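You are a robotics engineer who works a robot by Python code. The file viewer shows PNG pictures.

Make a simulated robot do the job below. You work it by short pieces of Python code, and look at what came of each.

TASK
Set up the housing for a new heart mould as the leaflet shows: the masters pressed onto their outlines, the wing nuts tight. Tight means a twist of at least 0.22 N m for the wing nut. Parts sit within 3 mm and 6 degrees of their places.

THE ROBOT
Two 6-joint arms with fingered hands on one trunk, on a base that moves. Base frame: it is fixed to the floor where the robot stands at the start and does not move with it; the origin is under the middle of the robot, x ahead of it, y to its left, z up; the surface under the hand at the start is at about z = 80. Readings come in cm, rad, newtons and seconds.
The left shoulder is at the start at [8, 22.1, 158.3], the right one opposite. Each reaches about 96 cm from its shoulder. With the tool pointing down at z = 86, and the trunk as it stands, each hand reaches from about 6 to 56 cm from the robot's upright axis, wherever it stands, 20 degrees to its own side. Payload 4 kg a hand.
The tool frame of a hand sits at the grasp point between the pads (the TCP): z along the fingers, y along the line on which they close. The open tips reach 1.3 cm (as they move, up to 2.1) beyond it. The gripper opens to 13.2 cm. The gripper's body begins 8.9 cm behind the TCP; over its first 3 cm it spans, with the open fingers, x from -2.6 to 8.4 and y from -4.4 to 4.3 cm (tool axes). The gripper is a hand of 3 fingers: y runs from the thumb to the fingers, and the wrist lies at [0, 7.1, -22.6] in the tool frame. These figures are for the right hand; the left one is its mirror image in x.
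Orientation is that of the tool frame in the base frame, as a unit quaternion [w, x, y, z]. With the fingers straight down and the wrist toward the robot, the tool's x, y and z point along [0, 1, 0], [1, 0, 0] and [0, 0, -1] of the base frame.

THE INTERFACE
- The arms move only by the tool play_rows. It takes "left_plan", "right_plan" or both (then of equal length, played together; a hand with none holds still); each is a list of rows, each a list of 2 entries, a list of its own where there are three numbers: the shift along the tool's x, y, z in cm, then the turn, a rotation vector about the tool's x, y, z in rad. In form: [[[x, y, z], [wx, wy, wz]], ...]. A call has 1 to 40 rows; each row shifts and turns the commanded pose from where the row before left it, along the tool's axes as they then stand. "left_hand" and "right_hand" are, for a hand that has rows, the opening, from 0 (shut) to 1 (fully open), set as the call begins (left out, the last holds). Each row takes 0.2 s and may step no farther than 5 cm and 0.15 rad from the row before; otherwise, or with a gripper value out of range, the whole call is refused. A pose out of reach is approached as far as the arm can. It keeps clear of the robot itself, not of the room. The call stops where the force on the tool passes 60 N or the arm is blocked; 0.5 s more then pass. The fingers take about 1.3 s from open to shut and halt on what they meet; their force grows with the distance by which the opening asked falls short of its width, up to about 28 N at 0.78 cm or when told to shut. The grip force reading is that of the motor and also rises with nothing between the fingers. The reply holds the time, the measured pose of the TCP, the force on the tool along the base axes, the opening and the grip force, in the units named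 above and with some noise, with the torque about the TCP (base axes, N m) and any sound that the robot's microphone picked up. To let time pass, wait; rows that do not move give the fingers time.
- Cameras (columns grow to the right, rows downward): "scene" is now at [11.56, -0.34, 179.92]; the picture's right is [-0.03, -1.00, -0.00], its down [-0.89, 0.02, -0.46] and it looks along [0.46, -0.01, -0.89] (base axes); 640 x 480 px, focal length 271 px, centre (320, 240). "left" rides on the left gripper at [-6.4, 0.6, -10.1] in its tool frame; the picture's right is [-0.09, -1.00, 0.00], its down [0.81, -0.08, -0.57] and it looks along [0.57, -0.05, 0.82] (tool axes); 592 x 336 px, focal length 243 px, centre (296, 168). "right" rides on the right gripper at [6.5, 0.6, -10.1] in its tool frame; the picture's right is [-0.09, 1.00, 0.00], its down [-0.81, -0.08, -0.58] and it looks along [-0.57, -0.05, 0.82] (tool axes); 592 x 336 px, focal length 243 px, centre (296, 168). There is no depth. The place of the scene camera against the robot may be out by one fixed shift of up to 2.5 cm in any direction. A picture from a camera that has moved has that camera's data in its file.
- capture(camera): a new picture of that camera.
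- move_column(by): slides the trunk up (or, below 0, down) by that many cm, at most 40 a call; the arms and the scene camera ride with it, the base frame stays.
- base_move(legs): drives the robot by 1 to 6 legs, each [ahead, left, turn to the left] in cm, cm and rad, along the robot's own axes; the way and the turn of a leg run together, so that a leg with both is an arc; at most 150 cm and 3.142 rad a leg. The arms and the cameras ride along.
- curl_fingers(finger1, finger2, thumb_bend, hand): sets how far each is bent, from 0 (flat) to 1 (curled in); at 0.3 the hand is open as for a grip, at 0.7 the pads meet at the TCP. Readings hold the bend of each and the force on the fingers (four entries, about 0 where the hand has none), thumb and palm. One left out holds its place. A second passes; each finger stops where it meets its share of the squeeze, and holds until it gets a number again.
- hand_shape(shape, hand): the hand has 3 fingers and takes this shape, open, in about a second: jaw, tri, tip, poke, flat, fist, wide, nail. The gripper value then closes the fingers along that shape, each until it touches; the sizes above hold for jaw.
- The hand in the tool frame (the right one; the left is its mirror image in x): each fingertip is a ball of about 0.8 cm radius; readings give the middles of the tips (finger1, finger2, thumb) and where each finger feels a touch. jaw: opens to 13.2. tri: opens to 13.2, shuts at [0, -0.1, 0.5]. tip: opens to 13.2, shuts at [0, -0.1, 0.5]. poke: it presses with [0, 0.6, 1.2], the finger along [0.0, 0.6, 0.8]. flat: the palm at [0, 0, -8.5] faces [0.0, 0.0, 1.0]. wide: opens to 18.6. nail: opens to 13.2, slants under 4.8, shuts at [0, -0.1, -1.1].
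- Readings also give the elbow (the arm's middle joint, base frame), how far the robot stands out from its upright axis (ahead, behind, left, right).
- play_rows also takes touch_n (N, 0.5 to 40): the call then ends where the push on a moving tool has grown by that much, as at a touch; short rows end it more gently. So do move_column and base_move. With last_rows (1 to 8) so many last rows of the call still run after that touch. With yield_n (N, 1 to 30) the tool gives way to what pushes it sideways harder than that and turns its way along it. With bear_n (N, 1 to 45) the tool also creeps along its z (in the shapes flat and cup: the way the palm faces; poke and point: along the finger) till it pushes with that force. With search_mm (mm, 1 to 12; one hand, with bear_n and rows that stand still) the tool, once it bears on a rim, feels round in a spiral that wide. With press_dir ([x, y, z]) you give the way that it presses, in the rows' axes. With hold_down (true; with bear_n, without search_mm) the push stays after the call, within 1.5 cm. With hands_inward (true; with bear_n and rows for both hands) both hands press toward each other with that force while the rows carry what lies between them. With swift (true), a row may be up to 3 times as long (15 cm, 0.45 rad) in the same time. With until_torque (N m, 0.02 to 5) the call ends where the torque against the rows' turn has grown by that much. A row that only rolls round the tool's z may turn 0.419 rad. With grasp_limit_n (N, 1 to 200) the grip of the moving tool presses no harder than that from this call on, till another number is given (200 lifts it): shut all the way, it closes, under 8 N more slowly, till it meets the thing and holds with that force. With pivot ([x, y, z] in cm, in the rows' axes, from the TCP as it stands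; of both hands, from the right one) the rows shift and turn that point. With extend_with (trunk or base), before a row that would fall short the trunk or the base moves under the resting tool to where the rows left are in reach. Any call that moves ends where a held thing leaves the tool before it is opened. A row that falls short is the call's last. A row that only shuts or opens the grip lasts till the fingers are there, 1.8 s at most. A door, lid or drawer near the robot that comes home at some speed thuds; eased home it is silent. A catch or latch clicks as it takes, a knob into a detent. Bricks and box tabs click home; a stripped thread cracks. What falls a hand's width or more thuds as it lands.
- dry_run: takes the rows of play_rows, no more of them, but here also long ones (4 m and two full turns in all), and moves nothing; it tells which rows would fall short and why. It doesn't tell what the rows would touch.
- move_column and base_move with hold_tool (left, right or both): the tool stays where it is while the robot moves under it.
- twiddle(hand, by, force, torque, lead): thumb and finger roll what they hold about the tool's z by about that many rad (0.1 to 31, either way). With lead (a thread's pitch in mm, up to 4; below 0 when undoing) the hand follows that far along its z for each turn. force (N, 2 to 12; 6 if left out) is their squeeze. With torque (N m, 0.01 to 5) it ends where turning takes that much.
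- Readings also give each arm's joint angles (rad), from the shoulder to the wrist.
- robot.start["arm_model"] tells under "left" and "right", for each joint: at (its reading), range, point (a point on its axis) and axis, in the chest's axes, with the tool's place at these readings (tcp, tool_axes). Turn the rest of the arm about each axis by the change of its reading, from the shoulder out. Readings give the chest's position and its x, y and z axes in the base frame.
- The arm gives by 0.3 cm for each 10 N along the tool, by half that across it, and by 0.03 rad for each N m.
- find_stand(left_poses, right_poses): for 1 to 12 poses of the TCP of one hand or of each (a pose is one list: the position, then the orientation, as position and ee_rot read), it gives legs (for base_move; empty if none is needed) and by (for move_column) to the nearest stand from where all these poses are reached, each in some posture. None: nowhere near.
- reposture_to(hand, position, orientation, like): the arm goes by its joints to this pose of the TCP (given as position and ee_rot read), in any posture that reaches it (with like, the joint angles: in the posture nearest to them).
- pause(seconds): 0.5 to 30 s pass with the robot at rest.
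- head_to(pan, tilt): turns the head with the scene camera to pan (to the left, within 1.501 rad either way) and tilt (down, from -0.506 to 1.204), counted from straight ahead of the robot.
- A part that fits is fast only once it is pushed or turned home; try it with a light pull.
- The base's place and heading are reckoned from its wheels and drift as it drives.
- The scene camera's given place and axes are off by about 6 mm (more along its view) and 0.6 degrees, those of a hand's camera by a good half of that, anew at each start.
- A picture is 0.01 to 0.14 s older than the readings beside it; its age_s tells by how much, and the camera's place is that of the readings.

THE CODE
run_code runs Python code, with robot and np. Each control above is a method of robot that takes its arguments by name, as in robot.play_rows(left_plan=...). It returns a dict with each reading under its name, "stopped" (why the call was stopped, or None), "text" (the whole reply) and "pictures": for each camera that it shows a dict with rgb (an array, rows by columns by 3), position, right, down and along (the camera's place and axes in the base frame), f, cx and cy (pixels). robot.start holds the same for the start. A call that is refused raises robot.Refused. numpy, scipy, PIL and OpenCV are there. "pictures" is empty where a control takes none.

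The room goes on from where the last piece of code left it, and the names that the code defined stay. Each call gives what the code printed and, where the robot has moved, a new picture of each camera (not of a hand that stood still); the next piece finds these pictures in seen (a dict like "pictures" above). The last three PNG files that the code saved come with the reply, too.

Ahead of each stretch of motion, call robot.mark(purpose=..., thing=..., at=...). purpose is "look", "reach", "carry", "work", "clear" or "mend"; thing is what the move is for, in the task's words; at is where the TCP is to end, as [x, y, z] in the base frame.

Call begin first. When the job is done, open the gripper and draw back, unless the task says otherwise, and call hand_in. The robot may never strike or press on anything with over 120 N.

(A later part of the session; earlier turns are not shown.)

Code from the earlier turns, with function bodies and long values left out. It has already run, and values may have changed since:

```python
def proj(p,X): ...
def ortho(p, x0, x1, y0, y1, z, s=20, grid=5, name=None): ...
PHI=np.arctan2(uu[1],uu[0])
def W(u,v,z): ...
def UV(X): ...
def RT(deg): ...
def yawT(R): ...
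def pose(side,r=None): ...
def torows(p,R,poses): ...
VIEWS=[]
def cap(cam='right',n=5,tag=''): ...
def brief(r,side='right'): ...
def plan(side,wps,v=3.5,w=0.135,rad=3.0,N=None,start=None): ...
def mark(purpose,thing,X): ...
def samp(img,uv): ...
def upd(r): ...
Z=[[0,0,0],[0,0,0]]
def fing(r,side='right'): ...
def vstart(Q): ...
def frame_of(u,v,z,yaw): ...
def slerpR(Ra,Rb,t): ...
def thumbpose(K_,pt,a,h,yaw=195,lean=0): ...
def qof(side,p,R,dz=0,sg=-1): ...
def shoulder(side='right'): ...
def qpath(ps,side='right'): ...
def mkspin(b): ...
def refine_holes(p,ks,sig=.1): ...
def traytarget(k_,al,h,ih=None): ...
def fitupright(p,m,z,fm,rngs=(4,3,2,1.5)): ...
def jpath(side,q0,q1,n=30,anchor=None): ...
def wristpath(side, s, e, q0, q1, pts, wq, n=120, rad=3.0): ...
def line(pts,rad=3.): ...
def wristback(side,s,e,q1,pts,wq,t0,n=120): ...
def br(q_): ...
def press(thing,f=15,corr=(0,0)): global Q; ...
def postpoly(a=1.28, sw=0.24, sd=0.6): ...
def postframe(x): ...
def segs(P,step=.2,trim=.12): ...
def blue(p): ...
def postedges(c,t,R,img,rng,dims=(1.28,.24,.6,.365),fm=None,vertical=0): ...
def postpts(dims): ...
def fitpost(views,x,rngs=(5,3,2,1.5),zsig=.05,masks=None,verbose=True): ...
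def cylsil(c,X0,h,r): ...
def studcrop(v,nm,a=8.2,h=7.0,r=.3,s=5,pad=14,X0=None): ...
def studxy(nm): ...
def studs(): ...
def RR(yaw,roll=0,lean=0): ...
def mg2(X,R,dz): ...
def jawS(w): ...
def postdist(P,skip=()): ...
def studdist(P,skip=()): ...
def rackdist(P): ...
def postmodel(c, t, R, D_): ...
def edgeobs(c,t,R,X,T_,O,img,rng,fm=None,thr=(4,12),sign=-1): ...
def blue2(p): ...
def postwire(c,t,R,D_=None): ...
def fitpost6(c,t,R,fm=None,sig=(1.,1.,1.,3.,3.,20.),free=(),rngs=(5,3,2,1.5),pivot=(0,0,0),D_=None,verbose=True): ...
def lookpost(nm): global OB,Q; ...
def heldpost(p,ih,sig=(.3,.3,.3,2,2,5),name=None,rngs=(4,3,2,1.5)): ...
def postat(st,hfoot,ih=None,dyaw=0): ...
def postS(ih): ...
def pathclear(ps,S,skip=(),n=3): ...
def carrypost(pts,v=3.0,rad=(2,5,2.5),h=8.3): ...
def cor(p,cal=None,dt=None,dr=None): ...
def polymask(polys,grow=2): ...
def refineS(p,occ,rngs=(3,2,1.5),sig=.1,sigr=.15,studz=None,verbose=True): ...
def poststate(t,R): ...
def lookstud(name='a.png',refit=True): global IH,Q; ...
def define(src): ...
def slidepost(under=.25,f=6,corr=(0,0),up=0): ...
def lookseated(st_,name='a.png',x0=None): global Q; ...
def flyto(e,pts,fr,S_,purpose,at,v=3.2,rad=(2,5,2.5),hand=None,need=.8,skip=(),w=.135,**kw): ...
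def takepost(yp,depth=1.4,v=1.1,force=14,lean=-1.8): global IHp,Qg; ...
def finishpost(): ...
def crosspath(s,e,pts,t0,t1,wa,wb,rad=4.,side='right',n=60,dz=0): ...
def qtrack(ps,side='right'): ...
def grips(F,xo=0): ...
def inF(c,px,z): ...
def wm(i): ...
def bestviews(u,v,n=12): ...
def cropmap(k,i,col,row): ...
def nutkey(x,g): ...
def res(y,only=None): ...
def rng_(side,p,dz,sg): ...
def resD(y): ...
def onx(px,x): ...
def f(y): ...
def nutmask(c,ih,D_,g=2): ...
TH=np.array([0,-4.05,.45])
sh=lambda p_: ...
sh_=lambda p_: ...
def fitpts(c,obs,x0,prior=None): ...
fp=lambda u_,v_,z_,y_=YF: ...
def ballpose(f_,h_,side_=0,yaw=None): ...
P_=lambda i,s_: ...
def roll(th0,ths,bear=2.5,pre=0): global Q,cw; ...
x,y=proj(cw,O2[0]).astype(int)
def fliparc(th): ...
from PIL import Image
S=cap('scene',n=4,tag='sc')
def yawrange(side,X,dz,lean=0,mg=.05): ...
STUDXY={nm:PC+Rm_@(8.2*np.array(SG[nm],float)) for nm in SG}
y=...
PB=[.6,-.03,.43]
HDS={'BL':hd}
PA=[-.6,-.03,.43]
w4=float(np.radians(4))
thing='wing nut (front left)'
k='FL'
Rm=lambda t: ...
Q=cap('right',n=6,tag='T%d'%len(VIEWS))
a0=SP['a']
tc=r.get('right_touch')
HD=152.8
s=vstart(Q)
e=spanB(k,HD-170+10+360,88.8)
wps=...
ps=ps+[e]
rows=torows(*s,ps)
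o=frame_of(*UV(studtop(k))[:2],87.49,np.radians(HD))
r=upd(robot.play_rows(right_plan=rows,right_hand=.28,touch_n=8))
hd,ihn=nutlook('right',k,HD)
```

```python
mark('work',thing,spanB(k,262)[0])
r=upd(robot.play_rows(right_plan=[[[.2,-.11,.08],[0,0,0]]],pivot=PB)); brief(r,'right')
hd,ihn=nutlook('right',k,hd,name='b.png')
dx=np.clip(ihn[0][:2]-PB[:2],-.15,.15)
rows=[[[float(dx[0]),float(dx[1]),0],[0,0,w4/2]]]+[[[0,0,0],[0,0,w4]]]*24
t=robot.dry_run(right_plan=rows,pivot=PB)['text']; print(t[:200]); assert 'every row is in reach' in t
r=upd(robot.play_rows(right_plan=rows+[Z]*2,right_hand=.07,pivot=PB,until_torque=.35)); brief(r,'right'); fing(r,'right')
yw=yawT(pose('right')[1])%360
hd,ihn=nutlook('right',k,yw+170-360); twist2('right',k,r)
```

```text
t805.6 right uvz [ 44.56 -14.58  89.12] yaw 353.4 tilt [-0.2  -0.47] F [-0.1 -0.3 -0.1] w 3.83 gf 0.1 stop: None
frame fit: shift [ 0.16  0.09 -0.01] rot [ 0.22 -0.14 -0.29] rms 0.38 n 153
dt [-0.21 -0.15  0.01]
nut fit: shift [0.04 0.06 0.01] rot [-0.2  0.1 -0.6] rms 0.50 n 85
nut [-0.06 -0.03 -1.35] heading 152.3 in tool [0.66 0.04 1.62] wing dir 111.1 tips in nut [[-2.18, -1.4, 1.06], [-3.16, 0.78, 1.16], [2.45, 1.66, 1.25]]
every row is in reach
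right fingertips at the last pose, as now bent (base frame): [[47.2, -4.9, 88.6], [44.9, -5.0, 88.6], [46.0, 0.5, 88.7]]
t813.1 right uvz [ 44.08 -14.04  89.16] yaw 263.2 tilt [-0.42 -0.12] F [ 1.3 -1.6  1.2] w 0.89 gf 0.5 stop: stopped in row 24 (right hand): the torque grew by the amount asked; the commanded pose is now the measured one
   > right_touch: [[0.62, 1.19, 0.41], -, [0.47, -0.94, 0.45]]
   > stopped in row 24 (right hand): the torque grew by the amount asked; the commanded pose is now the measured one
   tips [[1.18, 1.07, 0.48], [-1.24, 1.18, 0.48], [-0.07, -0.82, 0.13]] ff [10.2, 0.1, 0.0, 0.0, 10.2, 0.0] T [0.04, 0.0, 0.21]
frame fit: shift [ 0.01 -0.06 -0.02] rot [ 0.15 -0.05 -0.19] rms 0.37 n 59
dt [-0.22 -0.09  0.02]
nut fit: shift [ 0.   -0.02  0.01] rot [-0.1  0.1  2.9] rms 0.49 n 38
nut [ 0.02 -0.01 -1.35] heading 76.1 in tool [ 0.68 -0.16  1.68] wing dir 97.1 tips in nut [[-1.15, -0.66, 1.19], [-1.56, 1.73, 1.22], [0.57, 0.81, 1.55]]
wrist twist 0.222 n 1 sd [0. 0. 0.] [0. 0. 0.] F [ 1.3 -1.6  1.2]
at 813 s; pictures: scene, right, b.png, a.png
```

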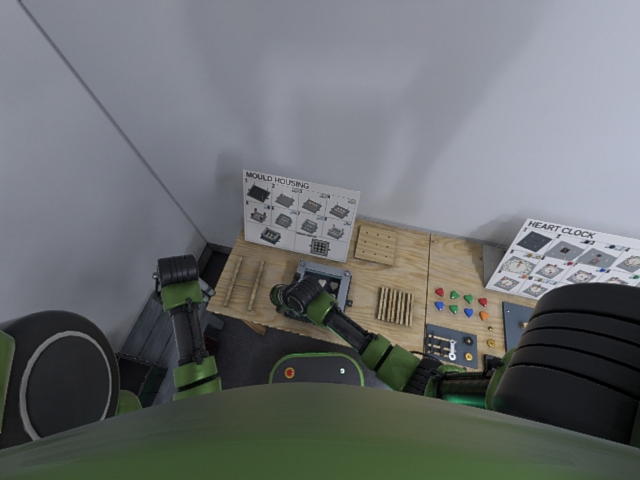

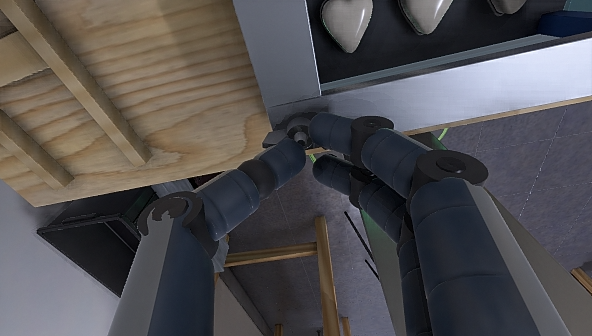

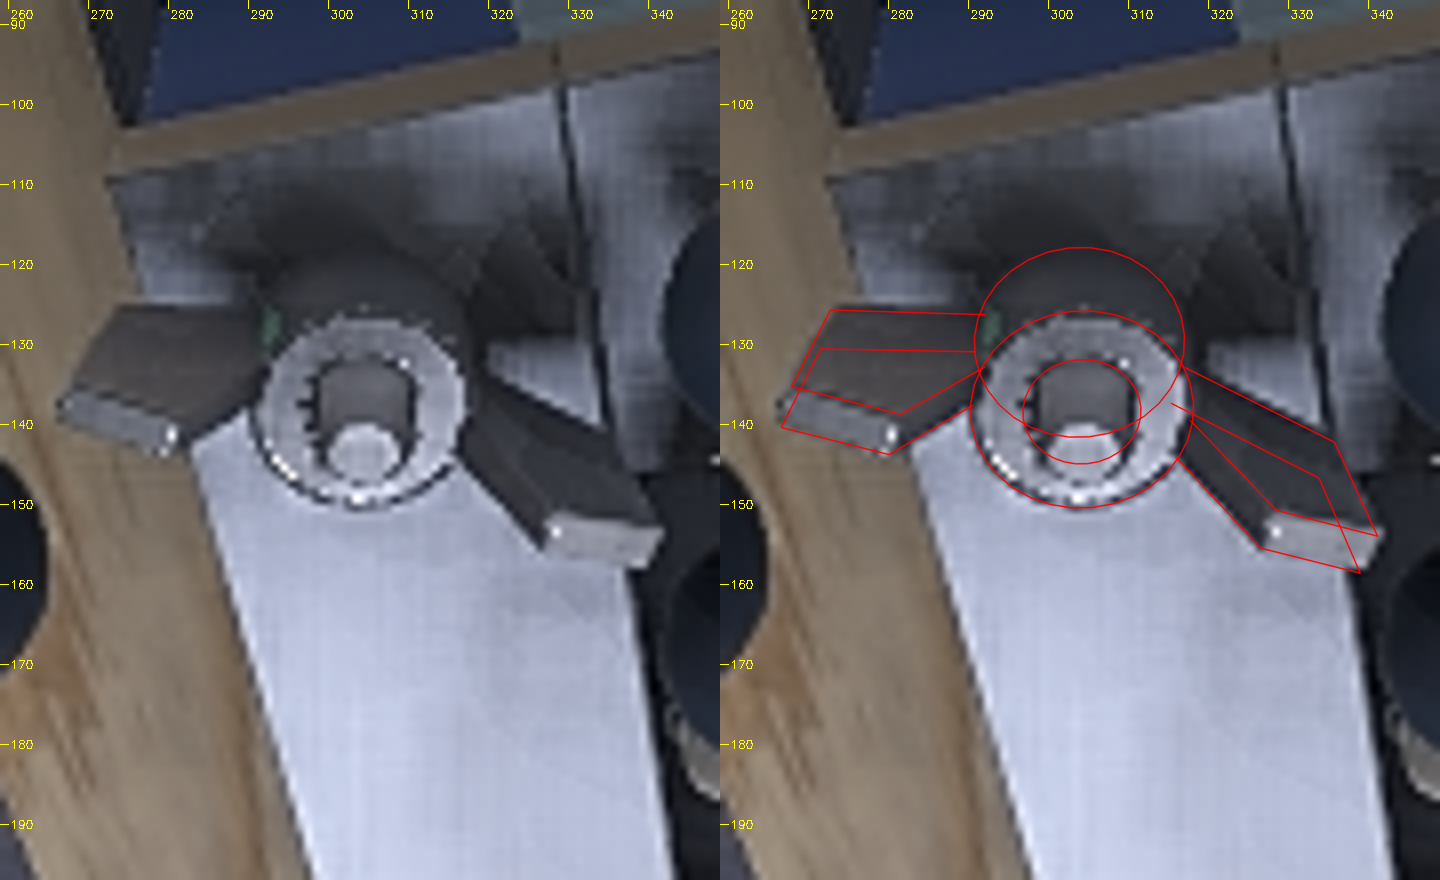

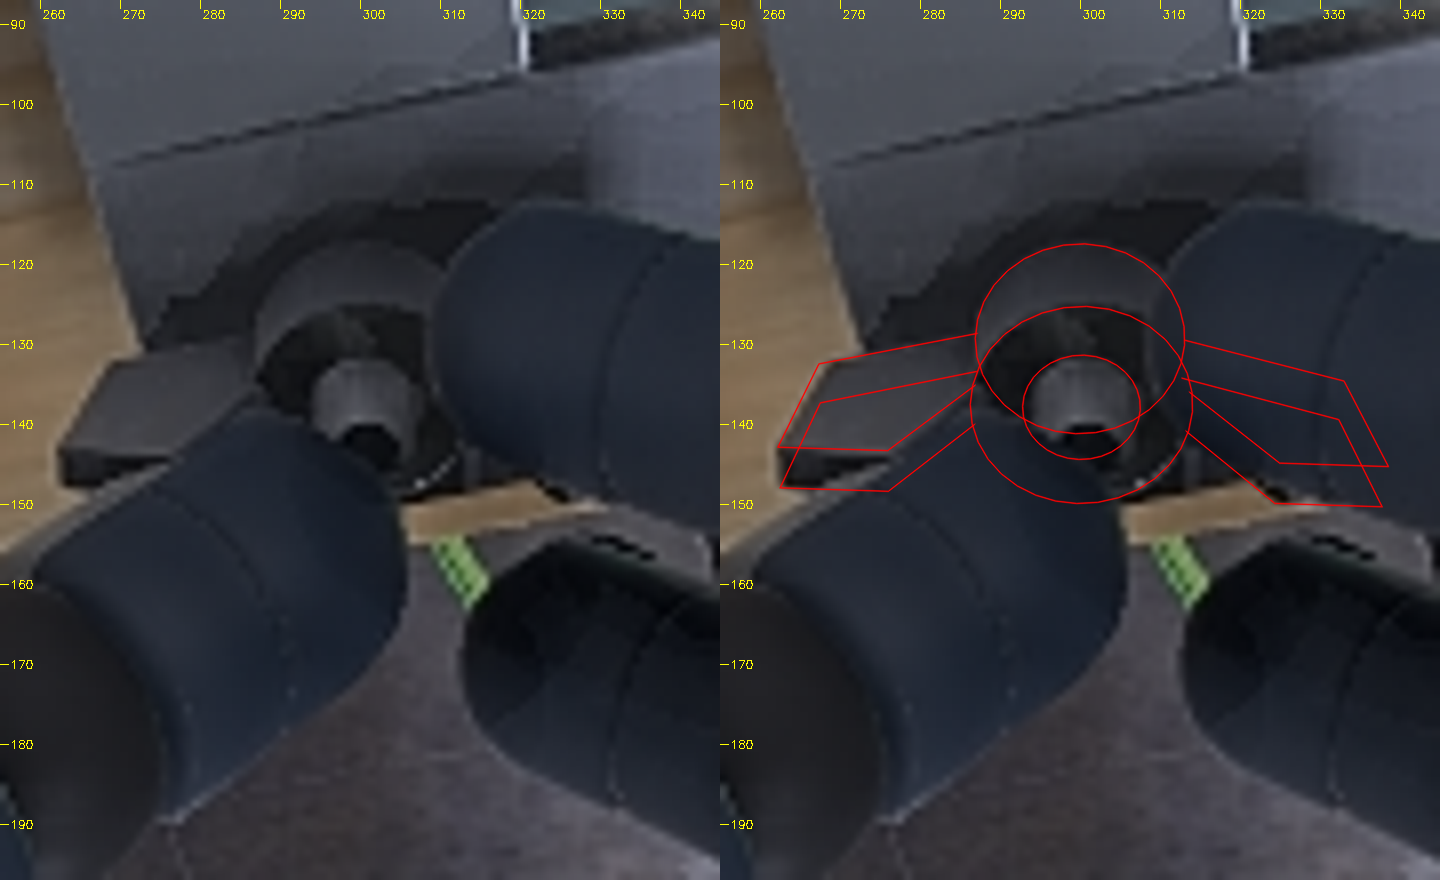

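```python
Q['dt']=W(-.17,-.11,0)-W(0,0,0); s=vstart(Q)
p0=turnposes(s,studtop(k),6,0,1)[0]; ps=[p0]+[(p0[0]+[0,0,h_],p0[1]) for h_ in (.3,1.5,3.0)]
mark('clear',thing,ps[-1][0])
r=upd(robot.play_rows(right_plan=torows(*s,ps),right_hand=.26)); brief(r,'right'); fing(r,'right')
hd,ihn=nutlook('right',k,76,sz=.2,name='b.png'); HDS['FL']=hd
# the front-right nut's heading, from the picture taken at the back-right corner
for v_ in VIEWS[::-1]:
    if v_['cam']=='right' and v_['tag'].startswith('T'):
        cw=cor(v_); px=proj(cw,studtop('FR'))
        if 30<px[0]<560 and 30<px[1]<305 and samp(ownmask('right',1),px[None])[0]<.5 and np.linalg.norm(cw['position']-studtop('FR'))<27:
            x_=UV(studtop('FR')); o=fitnut(cw,*frame_of(x_[0],x_[1],87.49,np.radians(25)),sig=(.2,.2,.02,.5,.5,10),rngs=(3,2,1.5,1.2)); hFR=np.degrees(np.arctan2(o[1][1,0],o[1][0,0])-PHI); print(v_['tag'],px.round(),hFR,UV(o[0]-studtop('FR')).round(2)); nutpic(v_,cw,o,'a.png',h=28); break
print(yawrange('right',studtop('FR'),0))
```

```text
t814.3 right uvz [ 44.04 -14.02  92.24] yaw 269.0 tilt [-0.35 -0.15] F [-0.7 -0.1  0.1] w 3.54 gf 0.0 stop: None
   tips [[1.16, 2.6, 0.52], [-1.29, 2.5, 0.52], [0.0, -2.71, 0.45]] ff [0.1, 0.0, 0.0, 0.0, 0.0, 0.0] T [-0.01, -0.02, 0.01]
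frame fit: shift [ 0.03  0.01 -0.2 ] rot [ 0.06 -0.1  -0.24] rms 0.29 n 81
dt [-0.2  -0.12  0.2 ]
nut fit: shift [-0.    0.03 -0.  ] rot [-0.2 -0.1  1.8] rms 0.48 n 82
nut [-0.03  0.01 -1.36] heading 77.8 in tool [ 0.68 -0.11  4.95] wing dir 101.2 tips in nut [[-2.55, -1.03, 4.43], [-2.92, 1.39, 4.45], [2.44, 1.13, 4.5]]
nut fit: shift [-0.17 -0.   -0.  ] rot [-0.2  0.2  0.4] rms 0.52 n 84
T323 [342. 304.] 25.449029639708368 [-0.15 -0.08 -1.36]
[(106, 222), (238, 354)]
at 814 s; pictures: scene, right, b.png, a.png
```

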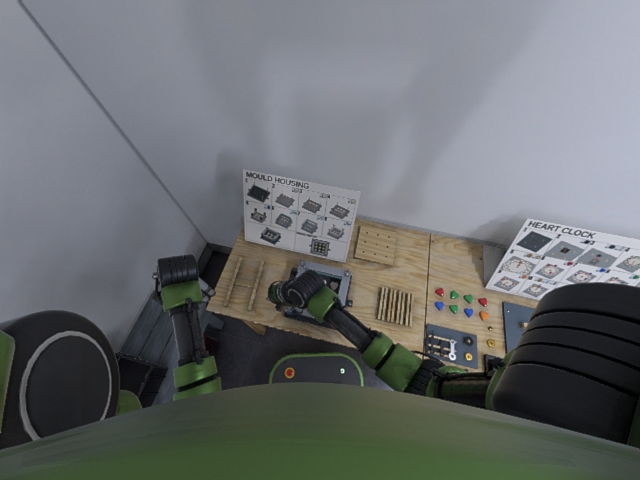

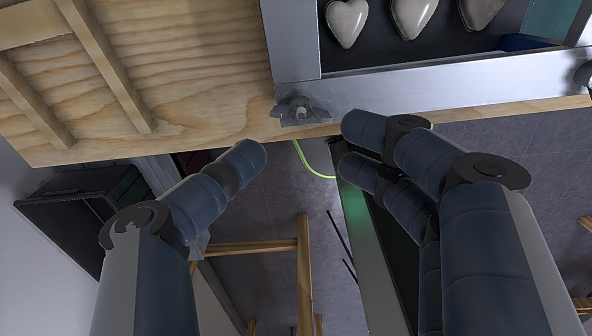

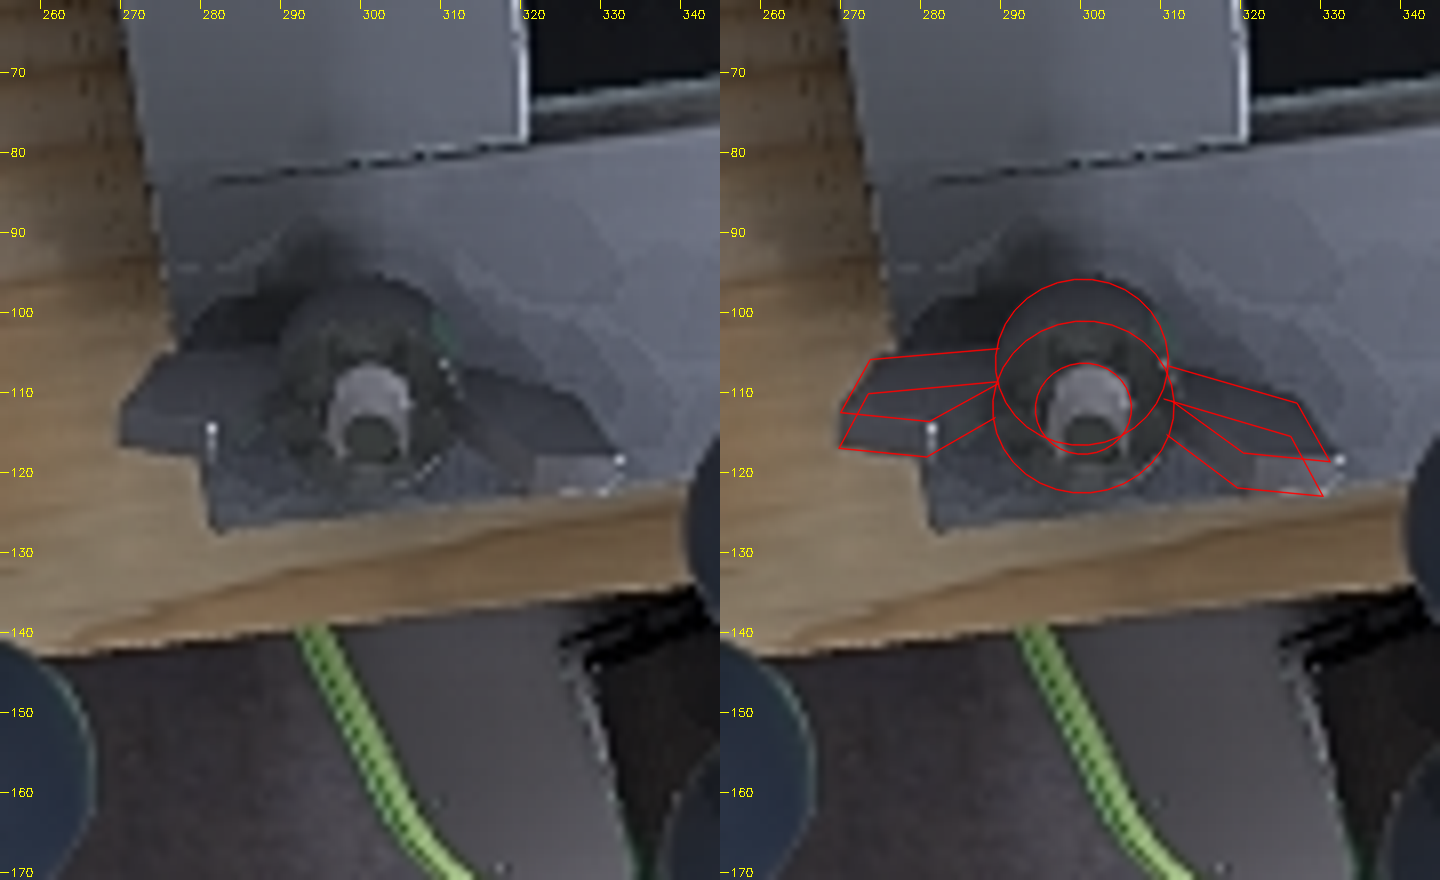

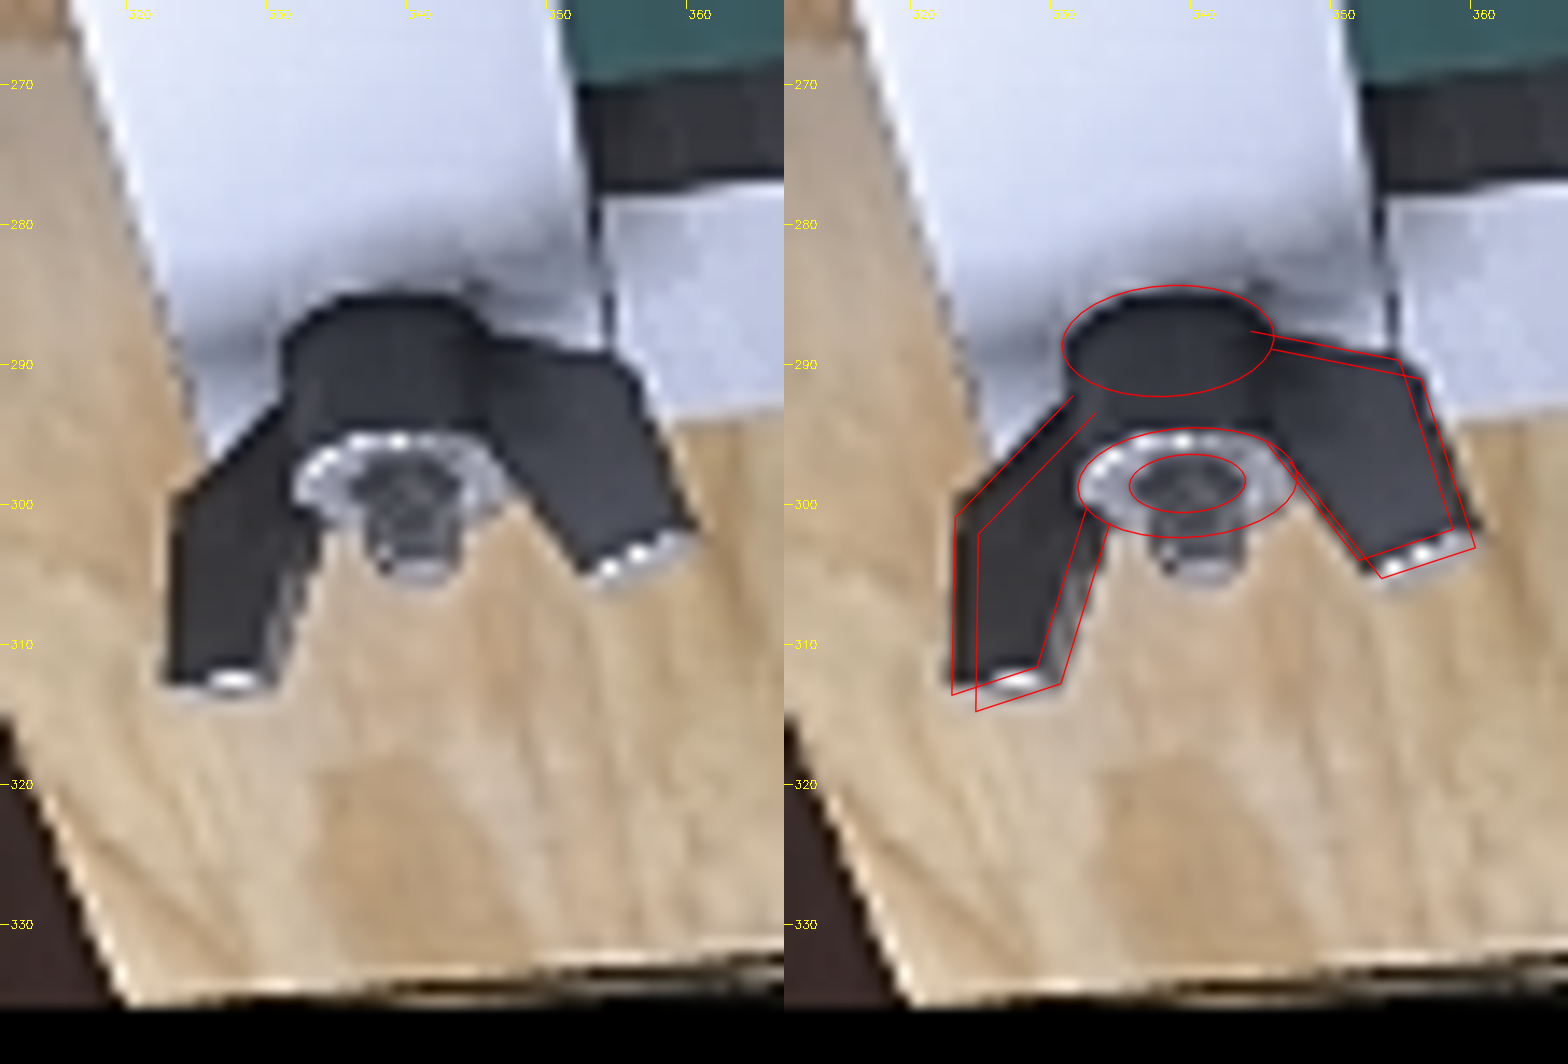

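```python
thing='wing nut (front right)'; k='FR'; STUDXY['FR']=STUDXY['FR']+[-.05,-.03]
Q['dt']=W(-.13,-.11,0)-W(0,0,0); s=vstart(Q); HD=25.4
e=spanpose('right',k,HD,268,88.8,slack=10); print(yawT(e[1])%360)
wps=[(e[0]+[0,0,2.7],e[1]),(e[0]+[0,0,.9],e[1])]
_,ps,rows=plan('right',wps,v=2.8,w=.08,rad=1.2,start=s); ps=ps+[(e[0]+[0,0,h_],e[1]) for h_ in (.45,.15,0)]; rows=torows(*s,ps)
assert 'every row is in reach' in robot.dry_run(right_plan=rows)['text']
o=frame_of(*UV(studtop(k))[:2],87.49,np.radians(HD))
for i,(p_,R_) in enumerate(ps):
    T=np.array([[-1.2,2.55,.5],[1.2,2.55,.5],[0,-2.7,.4]]); print(i,(((p_+T@R_.T)-o[0])@o[1]).round(1).tolist())
mark('reach',thing,e[0])
n_=len(rows)-4
r=upd(robot.play_rows(right_plan=rows[:n_+1])); brief(r,'right')
hd,ihn=nutlook('right',k,HD,name='b.png')
```

```text
267.4
0 [[3.5, 12.2, 4.2], [5.6, 11.1, 4.2], [6.9, 16.3, 4.3]]
1 [[2.5, 9.6, 4.2], [4.7, 8.5, 4.2], [6.0, 13.7, 4.3]]
2 [[1.6, 7.0, 4.1], [3.7, 5.9, 4.1], [5.0, 11.1, 4.2]]
3 [[0.6, 4.4, 4.1], [2.8, 3.3, 4.1], [4.1, 8.5, 4.2]]
4 [[-0.3, 1.8, 4.0], [1.8, 0.7, 4.0], [3.2, 5.9, 4.1]]
5 [[-1.3, -0.7, 4.0], [0.8, -1.9, 4.0], [2.2, 3.3, 4.1]]
6 [[-1.7, -2.0, 3.0], [0.4, -3.1, 3.0], [1.8, 2.1, 3.1]]
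7 [[-1.7, -2.0, 2.1], [0.4, -3.1, 2.1], [1.8, 2.1, 2.2]]
8 [[-1.7, -2.0, 1.7], [0.4, -3.1, 1.7], [1.8, 2.1, 1.8]]
9 [[-1.7, -2.0, 1.4], [0.4, -3.1, 1.4], [1.8, 2.1, 1.5]]
10 [[-1.7, -2.0, 1.2], [0.4, -3.1, 1.2], [1.8, 2.1, 1.3]]
t817.2 right uvz [ 45.56 -30.41  90.1 ] yaw 267.4 tilt [ 0.02 -0.24] F [-0.2  1.  -0.4] w 3.52 gf 0.1 stop: None
frame fit: shift [ 0.02  0.06 -0.  ] rot [-0.03  0.02 -0.22] rms 0.33 n 106
dt [-0.15 -0.17  0.  ]
nut fit: shift [ 0.   -0.01  0.  ] rot [-0.1 -0.1 -2.2] rms 0.45 n 82
nut [ 0.01 -0.01 -1.36] heading 23.2 in tool [-0.54 -0.06  2.61] wing dir 154.2 tips in nut [[0.35, -3.09, 2.02], [-1.78, -1.97, 2.1], [1.65, 2.16, 2.15]]
at 817 s; pictures: scene, right, b.png
```

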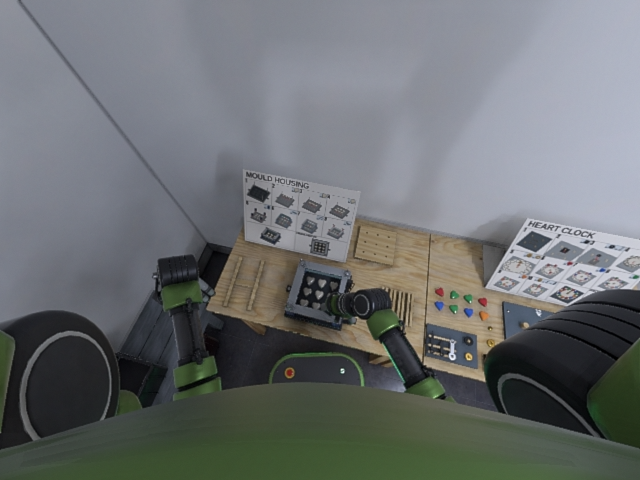

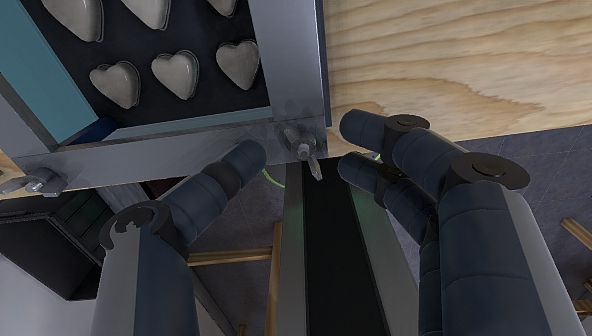

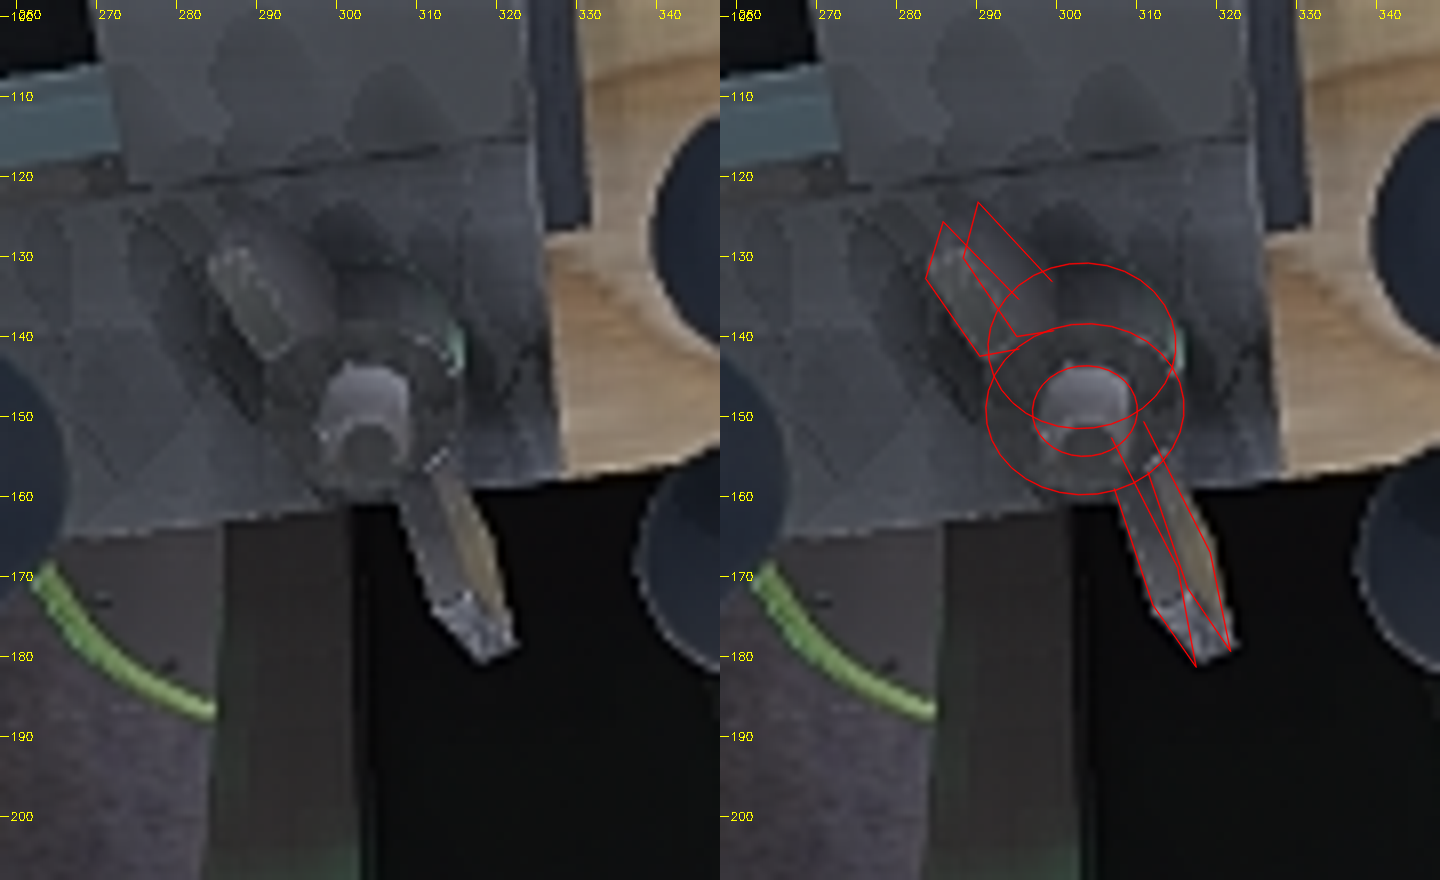

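```python
h0=hd
r=upd(robot.play_rows(right_plan=[[[.03,-.02,.5],[0,0,0]],[[.02,-.01,.35],[0,0,0]]])); brief(r,'right')
mark('work',thing,spanpose('right',k,h0,250,88.75,slack=-8)[0])
w3=float(np.radians(3)); rows=[[[0,0,0],[0,0,w3]]]*9
t=robot.dry_run(right_plan=rows,pivot=PA)['text']; assert 'every row is in reach' in t,t
r=upd(robot.play_rows(right_plan=rows+[Z]*2,right_hand=.06,pivot=PA,until_torque=.30)); brief(r,'right'); fing(r,'right')
hd,ihn=nutlook('right',k,h0-2); twist2('right',k,r); print('turned',h0-hd)
```

```text
t818.0 right uvz [ 45.69 -30.34  89.26] yaw 267.3 tilt [-0.19 -0.09] F [ 1.  -0.5 -0.9] w 3.52 gf 0.0 stop: None
t819.6 right uvz [ 45.67 -30.43  89.26] yaw 255.0 tilt [-0.26 -0.28] F [1.7 0.8 0.5] w 1.17 gf 23.0 stop: stopped in row 7 (right hand): the torque grew by the amount asked; the commanded pose is now the measured one
   > right_touch: [[0.83, -0.5, 0.11], [-1.46, 0.99, 0.49], [0.25, -0.54, 0.16]]
   > stopped in row 7 (right hand): the torque grew by the amount asked; the commanded pose is now the measured one
   tips [[1.2, 0.02, -0.09], [-1.18, 1.42, 0.53], [-0.04, -1.13, 0.23]] ff [2.8, 12.9, 0.0, 0.1, 15.8, 0.0] T [-0.04, -0.01, 0.25]
frame fit: shift [-0.06 -0.11  0.01] rot [ 0.28 -0.09 -0.45] rms 0.27 n 95
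dt [-0.09 -0.07 -0.01]
nut fit: shift [-0.04  0.02 -0.  ] rot [-0.1 -0.1 -1.1] rms 0.40 n 32
nut [-0.05  0.   -1.36] heading 20.1 in tool [-0.73  0.19  1.77] wing dir 144.9 tips in nut [[1.69, -0.97, 1.85], [-1.06, -0.75, 1.25], [1.34, 0.68, 1.53]]
wrist twist 0.256 n 1 sd [0. 0. 0.] [0. 0. 0.] F [1.7 0.8 0.5]
turned 3.145523850427164
at 820 s; pictures: scene, right, a.png
```

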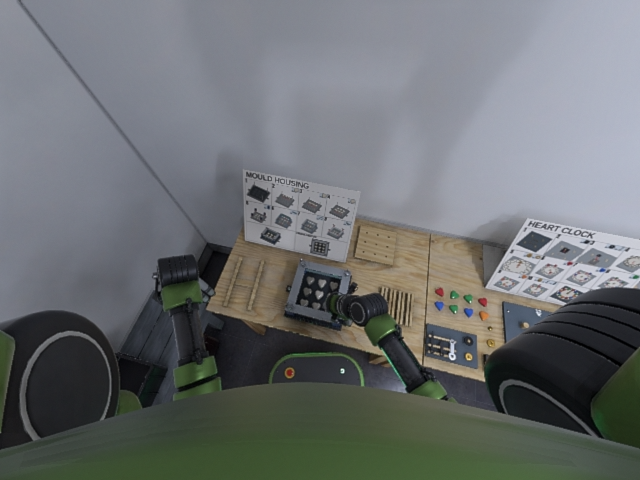

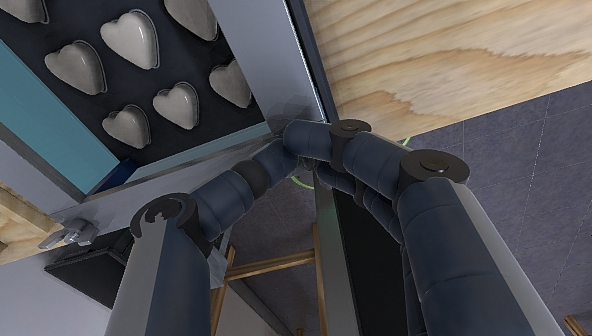

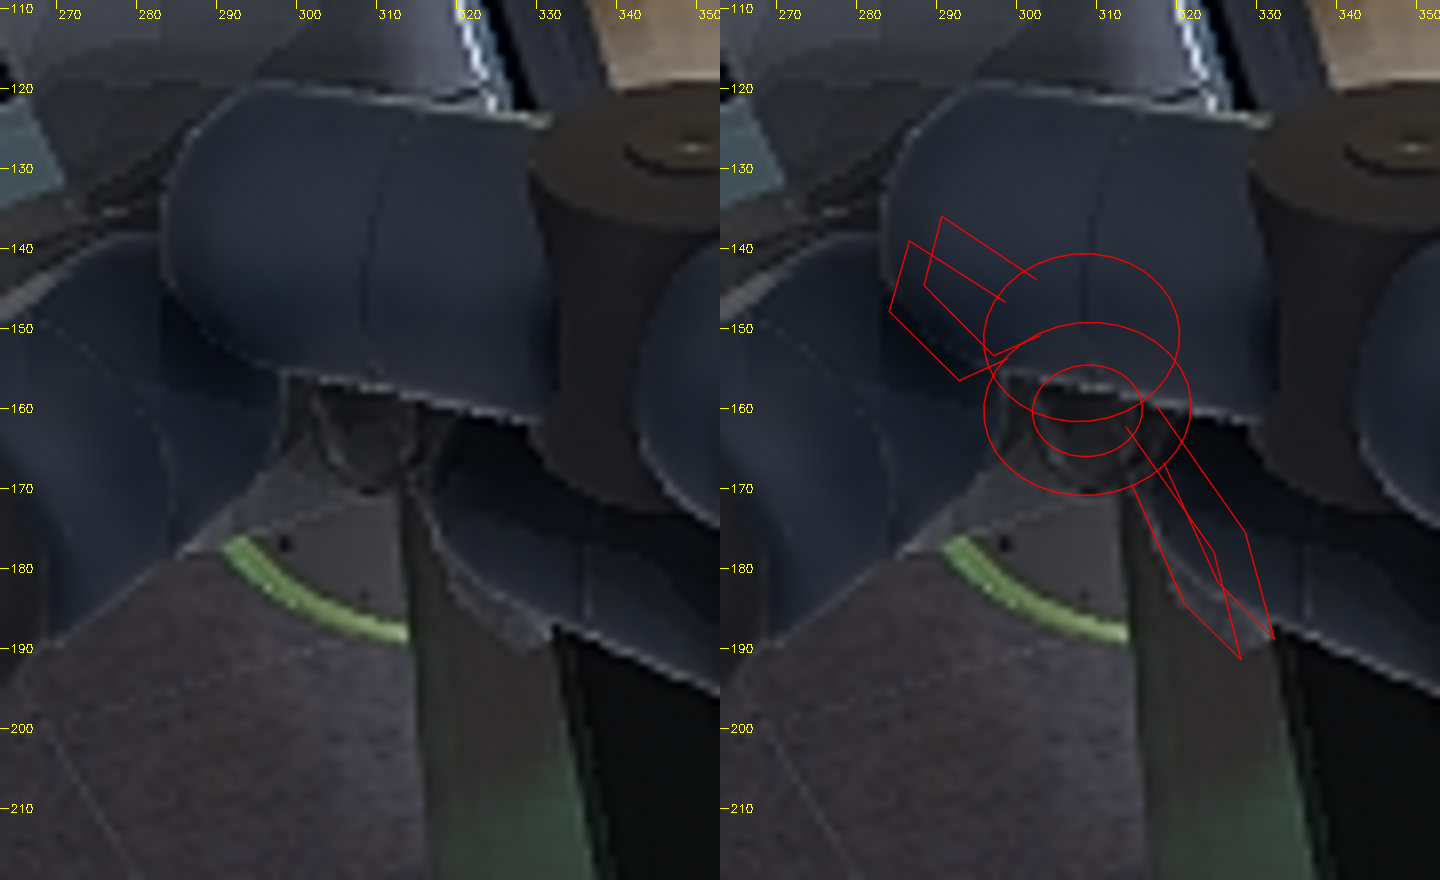

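```python
Q['dt']=W(-.12,-.12,0)-W(0,0,0); s=vstart(Q)
p0=turnposes(s,studtop(k),7,0,1)[0]; pre=[p0,(p0[0]+[0,0,.4],p0[1]),(p0[0]+[0,0,1.6],p0[1])]
wps=[(p0[0]+[0,0,7],p0[1]),(W(42,-50,101),RT(265))]
_,ps,_=plan('right',wps,v=3.2,w=.1,rad=3.5,start=pre[-1]); ps=pre+ps; rows=torows(*s,ps)
t=robot.dry_run(right_plan=rows)['text']; assert 'every row is in reach' in t,t
print(houseclear(ps,jawS(9.2)),qtrack(ps)[:,7].round(2))
mark('clear',thing,ps[-1][0])
r=upd(robot.play_rows(right_plan=rows,right_hand=.7)); brief(r,'right'); fing(r,'right')
S=cap('scene',n=10,tag='final'); x,y=proj(S,W(53,-22,85)).astype(int)
Image.fromarray(np.clip(S['rgb'],0,255).astype(np.uint8)).crop((x-130,y-125,x+130,y+70)).resize((1300,975),Image.BICUBIC).save('a.png')
```

```text
Traceback (most recent call last):
  File "code452", line 5, in <module>
    t=robot.dry_run(right_plan=rows)['text']; assert 'every row is in reach' in t,t
                                                     ^^^^^^^^^^^^^^^^^^^^^^^^^^^^
AssertionError: right hand would fall short: row 10, 11, 12, 13 (row 10: the arm would meet the robot's body; short by 2.3 cm and 0.0 rad; the last pose is in reach with the trunk moved by -65.0 cm; with extend_with the robot looks for a place from which the rows are in reach)
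right fingertips at the last pose, as now bent (base frame): [[54.2, -37.5, 100.9], [52.1, -39.3, 100.3], [52.9, -36.6, 100.6]]
at 820 s; pictures: scene
```

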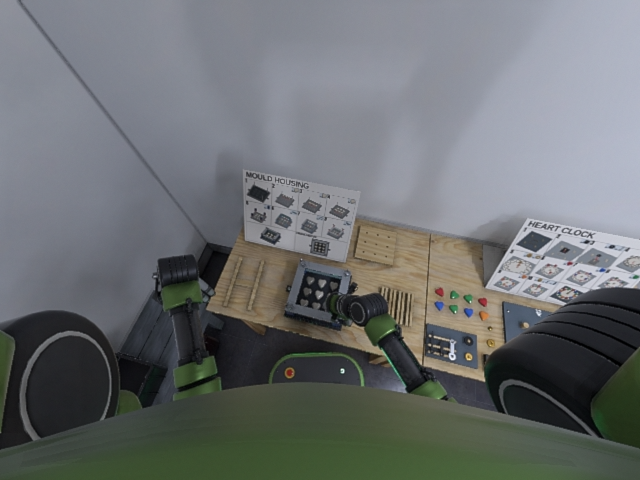

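```python
for X in [(54,-50,101),(58,-50,101),(56,-48,99)]:
    wps=[(p0[0]+[0,0,7],p0[1]),(W(*X),RT(262))]
    _,ps,_=plan('right',wps,v=3.2,w=.1,rad=3.5,start=pre[-1]); ps=pre+ps; rows=torows(*s,ps)
    t=robot.dry_run(right_plan=rows)['text']; print(X,t[:60])
    if 'every row is in reach' in t: break
assert 'every row is in reach' in t
print(houseclear(ps,jawS(9.2)),qtrack(ps)[:,7].round(2))
mark('clear',thing,ps[-1][0])
r=upd(robot.play_rows(right_plan=rows,right_hand=.7)); brief(r,'right'); fing(r,'right')
S=cap('scene',n=10,tag='final'); x,y=proj(S,W(53,-22,85)).astype(int)
Image.fromarray(np.clip(S['rgb'],0,255).astype(np.uint8)).crop((x-130,y-125,x+130,y+70)).resize((1300,975),Image.BICUBIC).save('a.png')
```

```text
(54, -50, 101) right hand would fall short: row 10, 11, 12, 13 (row 10: the
(58, -50, 101) every row is in reach
right fingertips at the last pose, as 
[0.8, 1.5, 2.8, 4.7, 7.2, 8.5, 9.1, 9.8, 10.9, 12.5, 14.3, 16.1, 17.3] [0.7  0.7  0.66 0.61 0.52 0.47 0.46 0.45 0.45 0.42 0.34 0.26 0.21 0.19]
t823.0 right uvz [ 57.91 -49.99 100.83] yaw 261.4 tilt [-0.16  0.17] F [-0.7 -0.2  0.4] w 9.29 gf 0.1 stop: None
   tips [[1.21, 5.42, 0.59], [-1.24, 5.35, 0.49], [0.06, -5.52, 0.45]] ff [0.1, 0.1, 0.0, 0.1, 0.0, 0.1] T [0.03, 0.0, -0.05]
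at 823 s; pictures: scene, right, a.png
```

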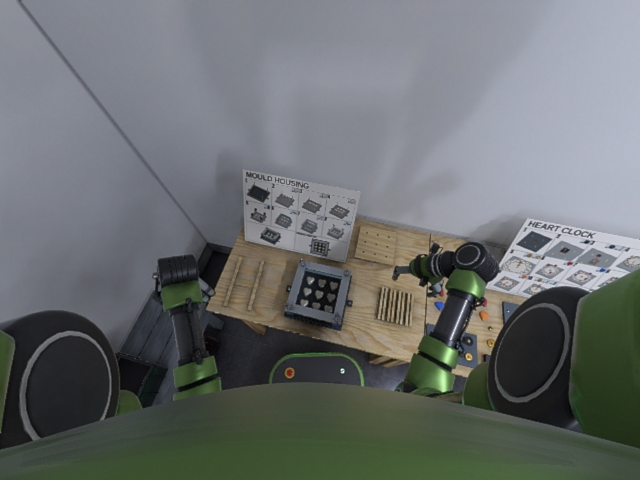

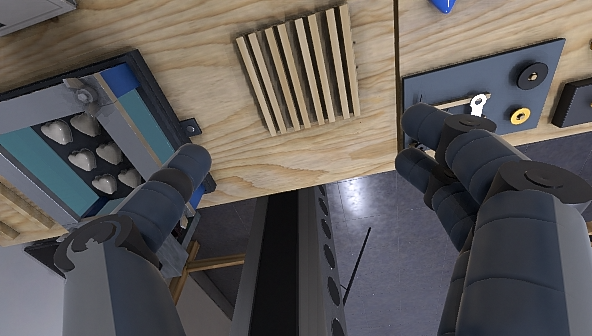

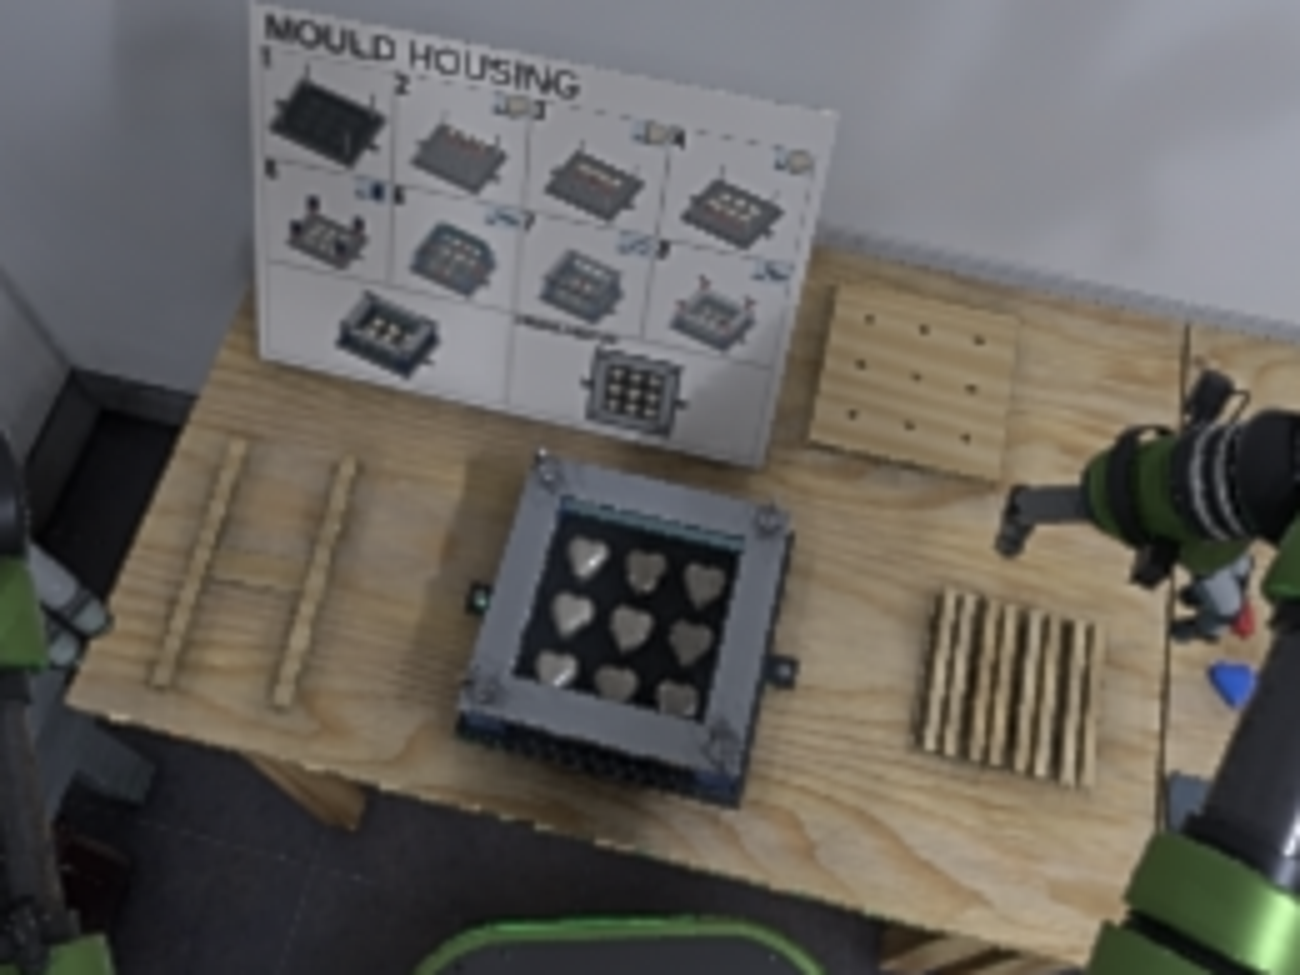

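```python
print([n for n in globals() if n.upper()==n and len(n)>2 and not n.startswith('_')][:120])
tags=[(v_['tag'],v_['cam'],round(yawT(cor(v_)['R'])%360),UV(cor(v_)['t']).round(0).tolist()) for v_ in VIEWS[-70:] if v_['cam']!='scene']
sel=[]
for want in [((60,-30,92),316,'right'),((48,-15,90),313,'right'),((46,-30,90),267,'right'),((62,-13,92),228,'left')]:
    c_=[v_ for v_ in VIEWS[-75:] if v_['cam']==want[2]]; v_=min(c_,key=lambda v:np.linalg.norm(UV(cor(v)['t'])-want[0])+.1*abs((yawT(cor(v)['R'])-want[1]+180)%360-180)); sel.append(v_); print(v_['tag'])
ims=[np.clip(ortho(cor(v_),W(52.92,-22.135,80),81.6,7.5,.021)*1.5,0,255).astype(np.uint8) for v_ in sel]
Image.fromarray(np.vstack([np.hstack(ims[:2]),np.hstack(ims[2:])])).save('a.png')
```

```text
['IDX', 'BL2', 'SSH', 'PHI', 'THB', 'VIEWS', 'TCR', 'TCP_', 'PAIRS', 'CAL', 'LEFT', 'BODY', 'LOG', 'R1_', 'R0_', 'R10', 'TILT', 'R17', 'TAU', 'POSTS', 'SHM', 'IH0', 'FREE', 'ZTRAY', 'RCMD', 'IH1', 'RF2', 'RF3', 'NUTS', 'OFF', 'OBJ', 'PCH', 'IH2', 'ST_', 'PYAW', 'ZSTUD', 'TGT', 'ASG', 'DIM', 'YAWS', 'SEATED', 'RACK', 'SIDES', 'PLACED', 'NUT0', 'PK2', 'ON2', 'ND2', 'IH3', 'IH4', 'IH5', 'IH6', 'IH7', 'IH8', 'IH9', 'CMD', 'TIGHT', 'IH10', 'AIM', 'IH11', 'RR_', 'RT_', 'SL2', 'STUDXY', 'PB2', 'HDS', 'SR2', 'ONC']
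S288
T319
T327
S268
at 823 s; pictures: a.png
```

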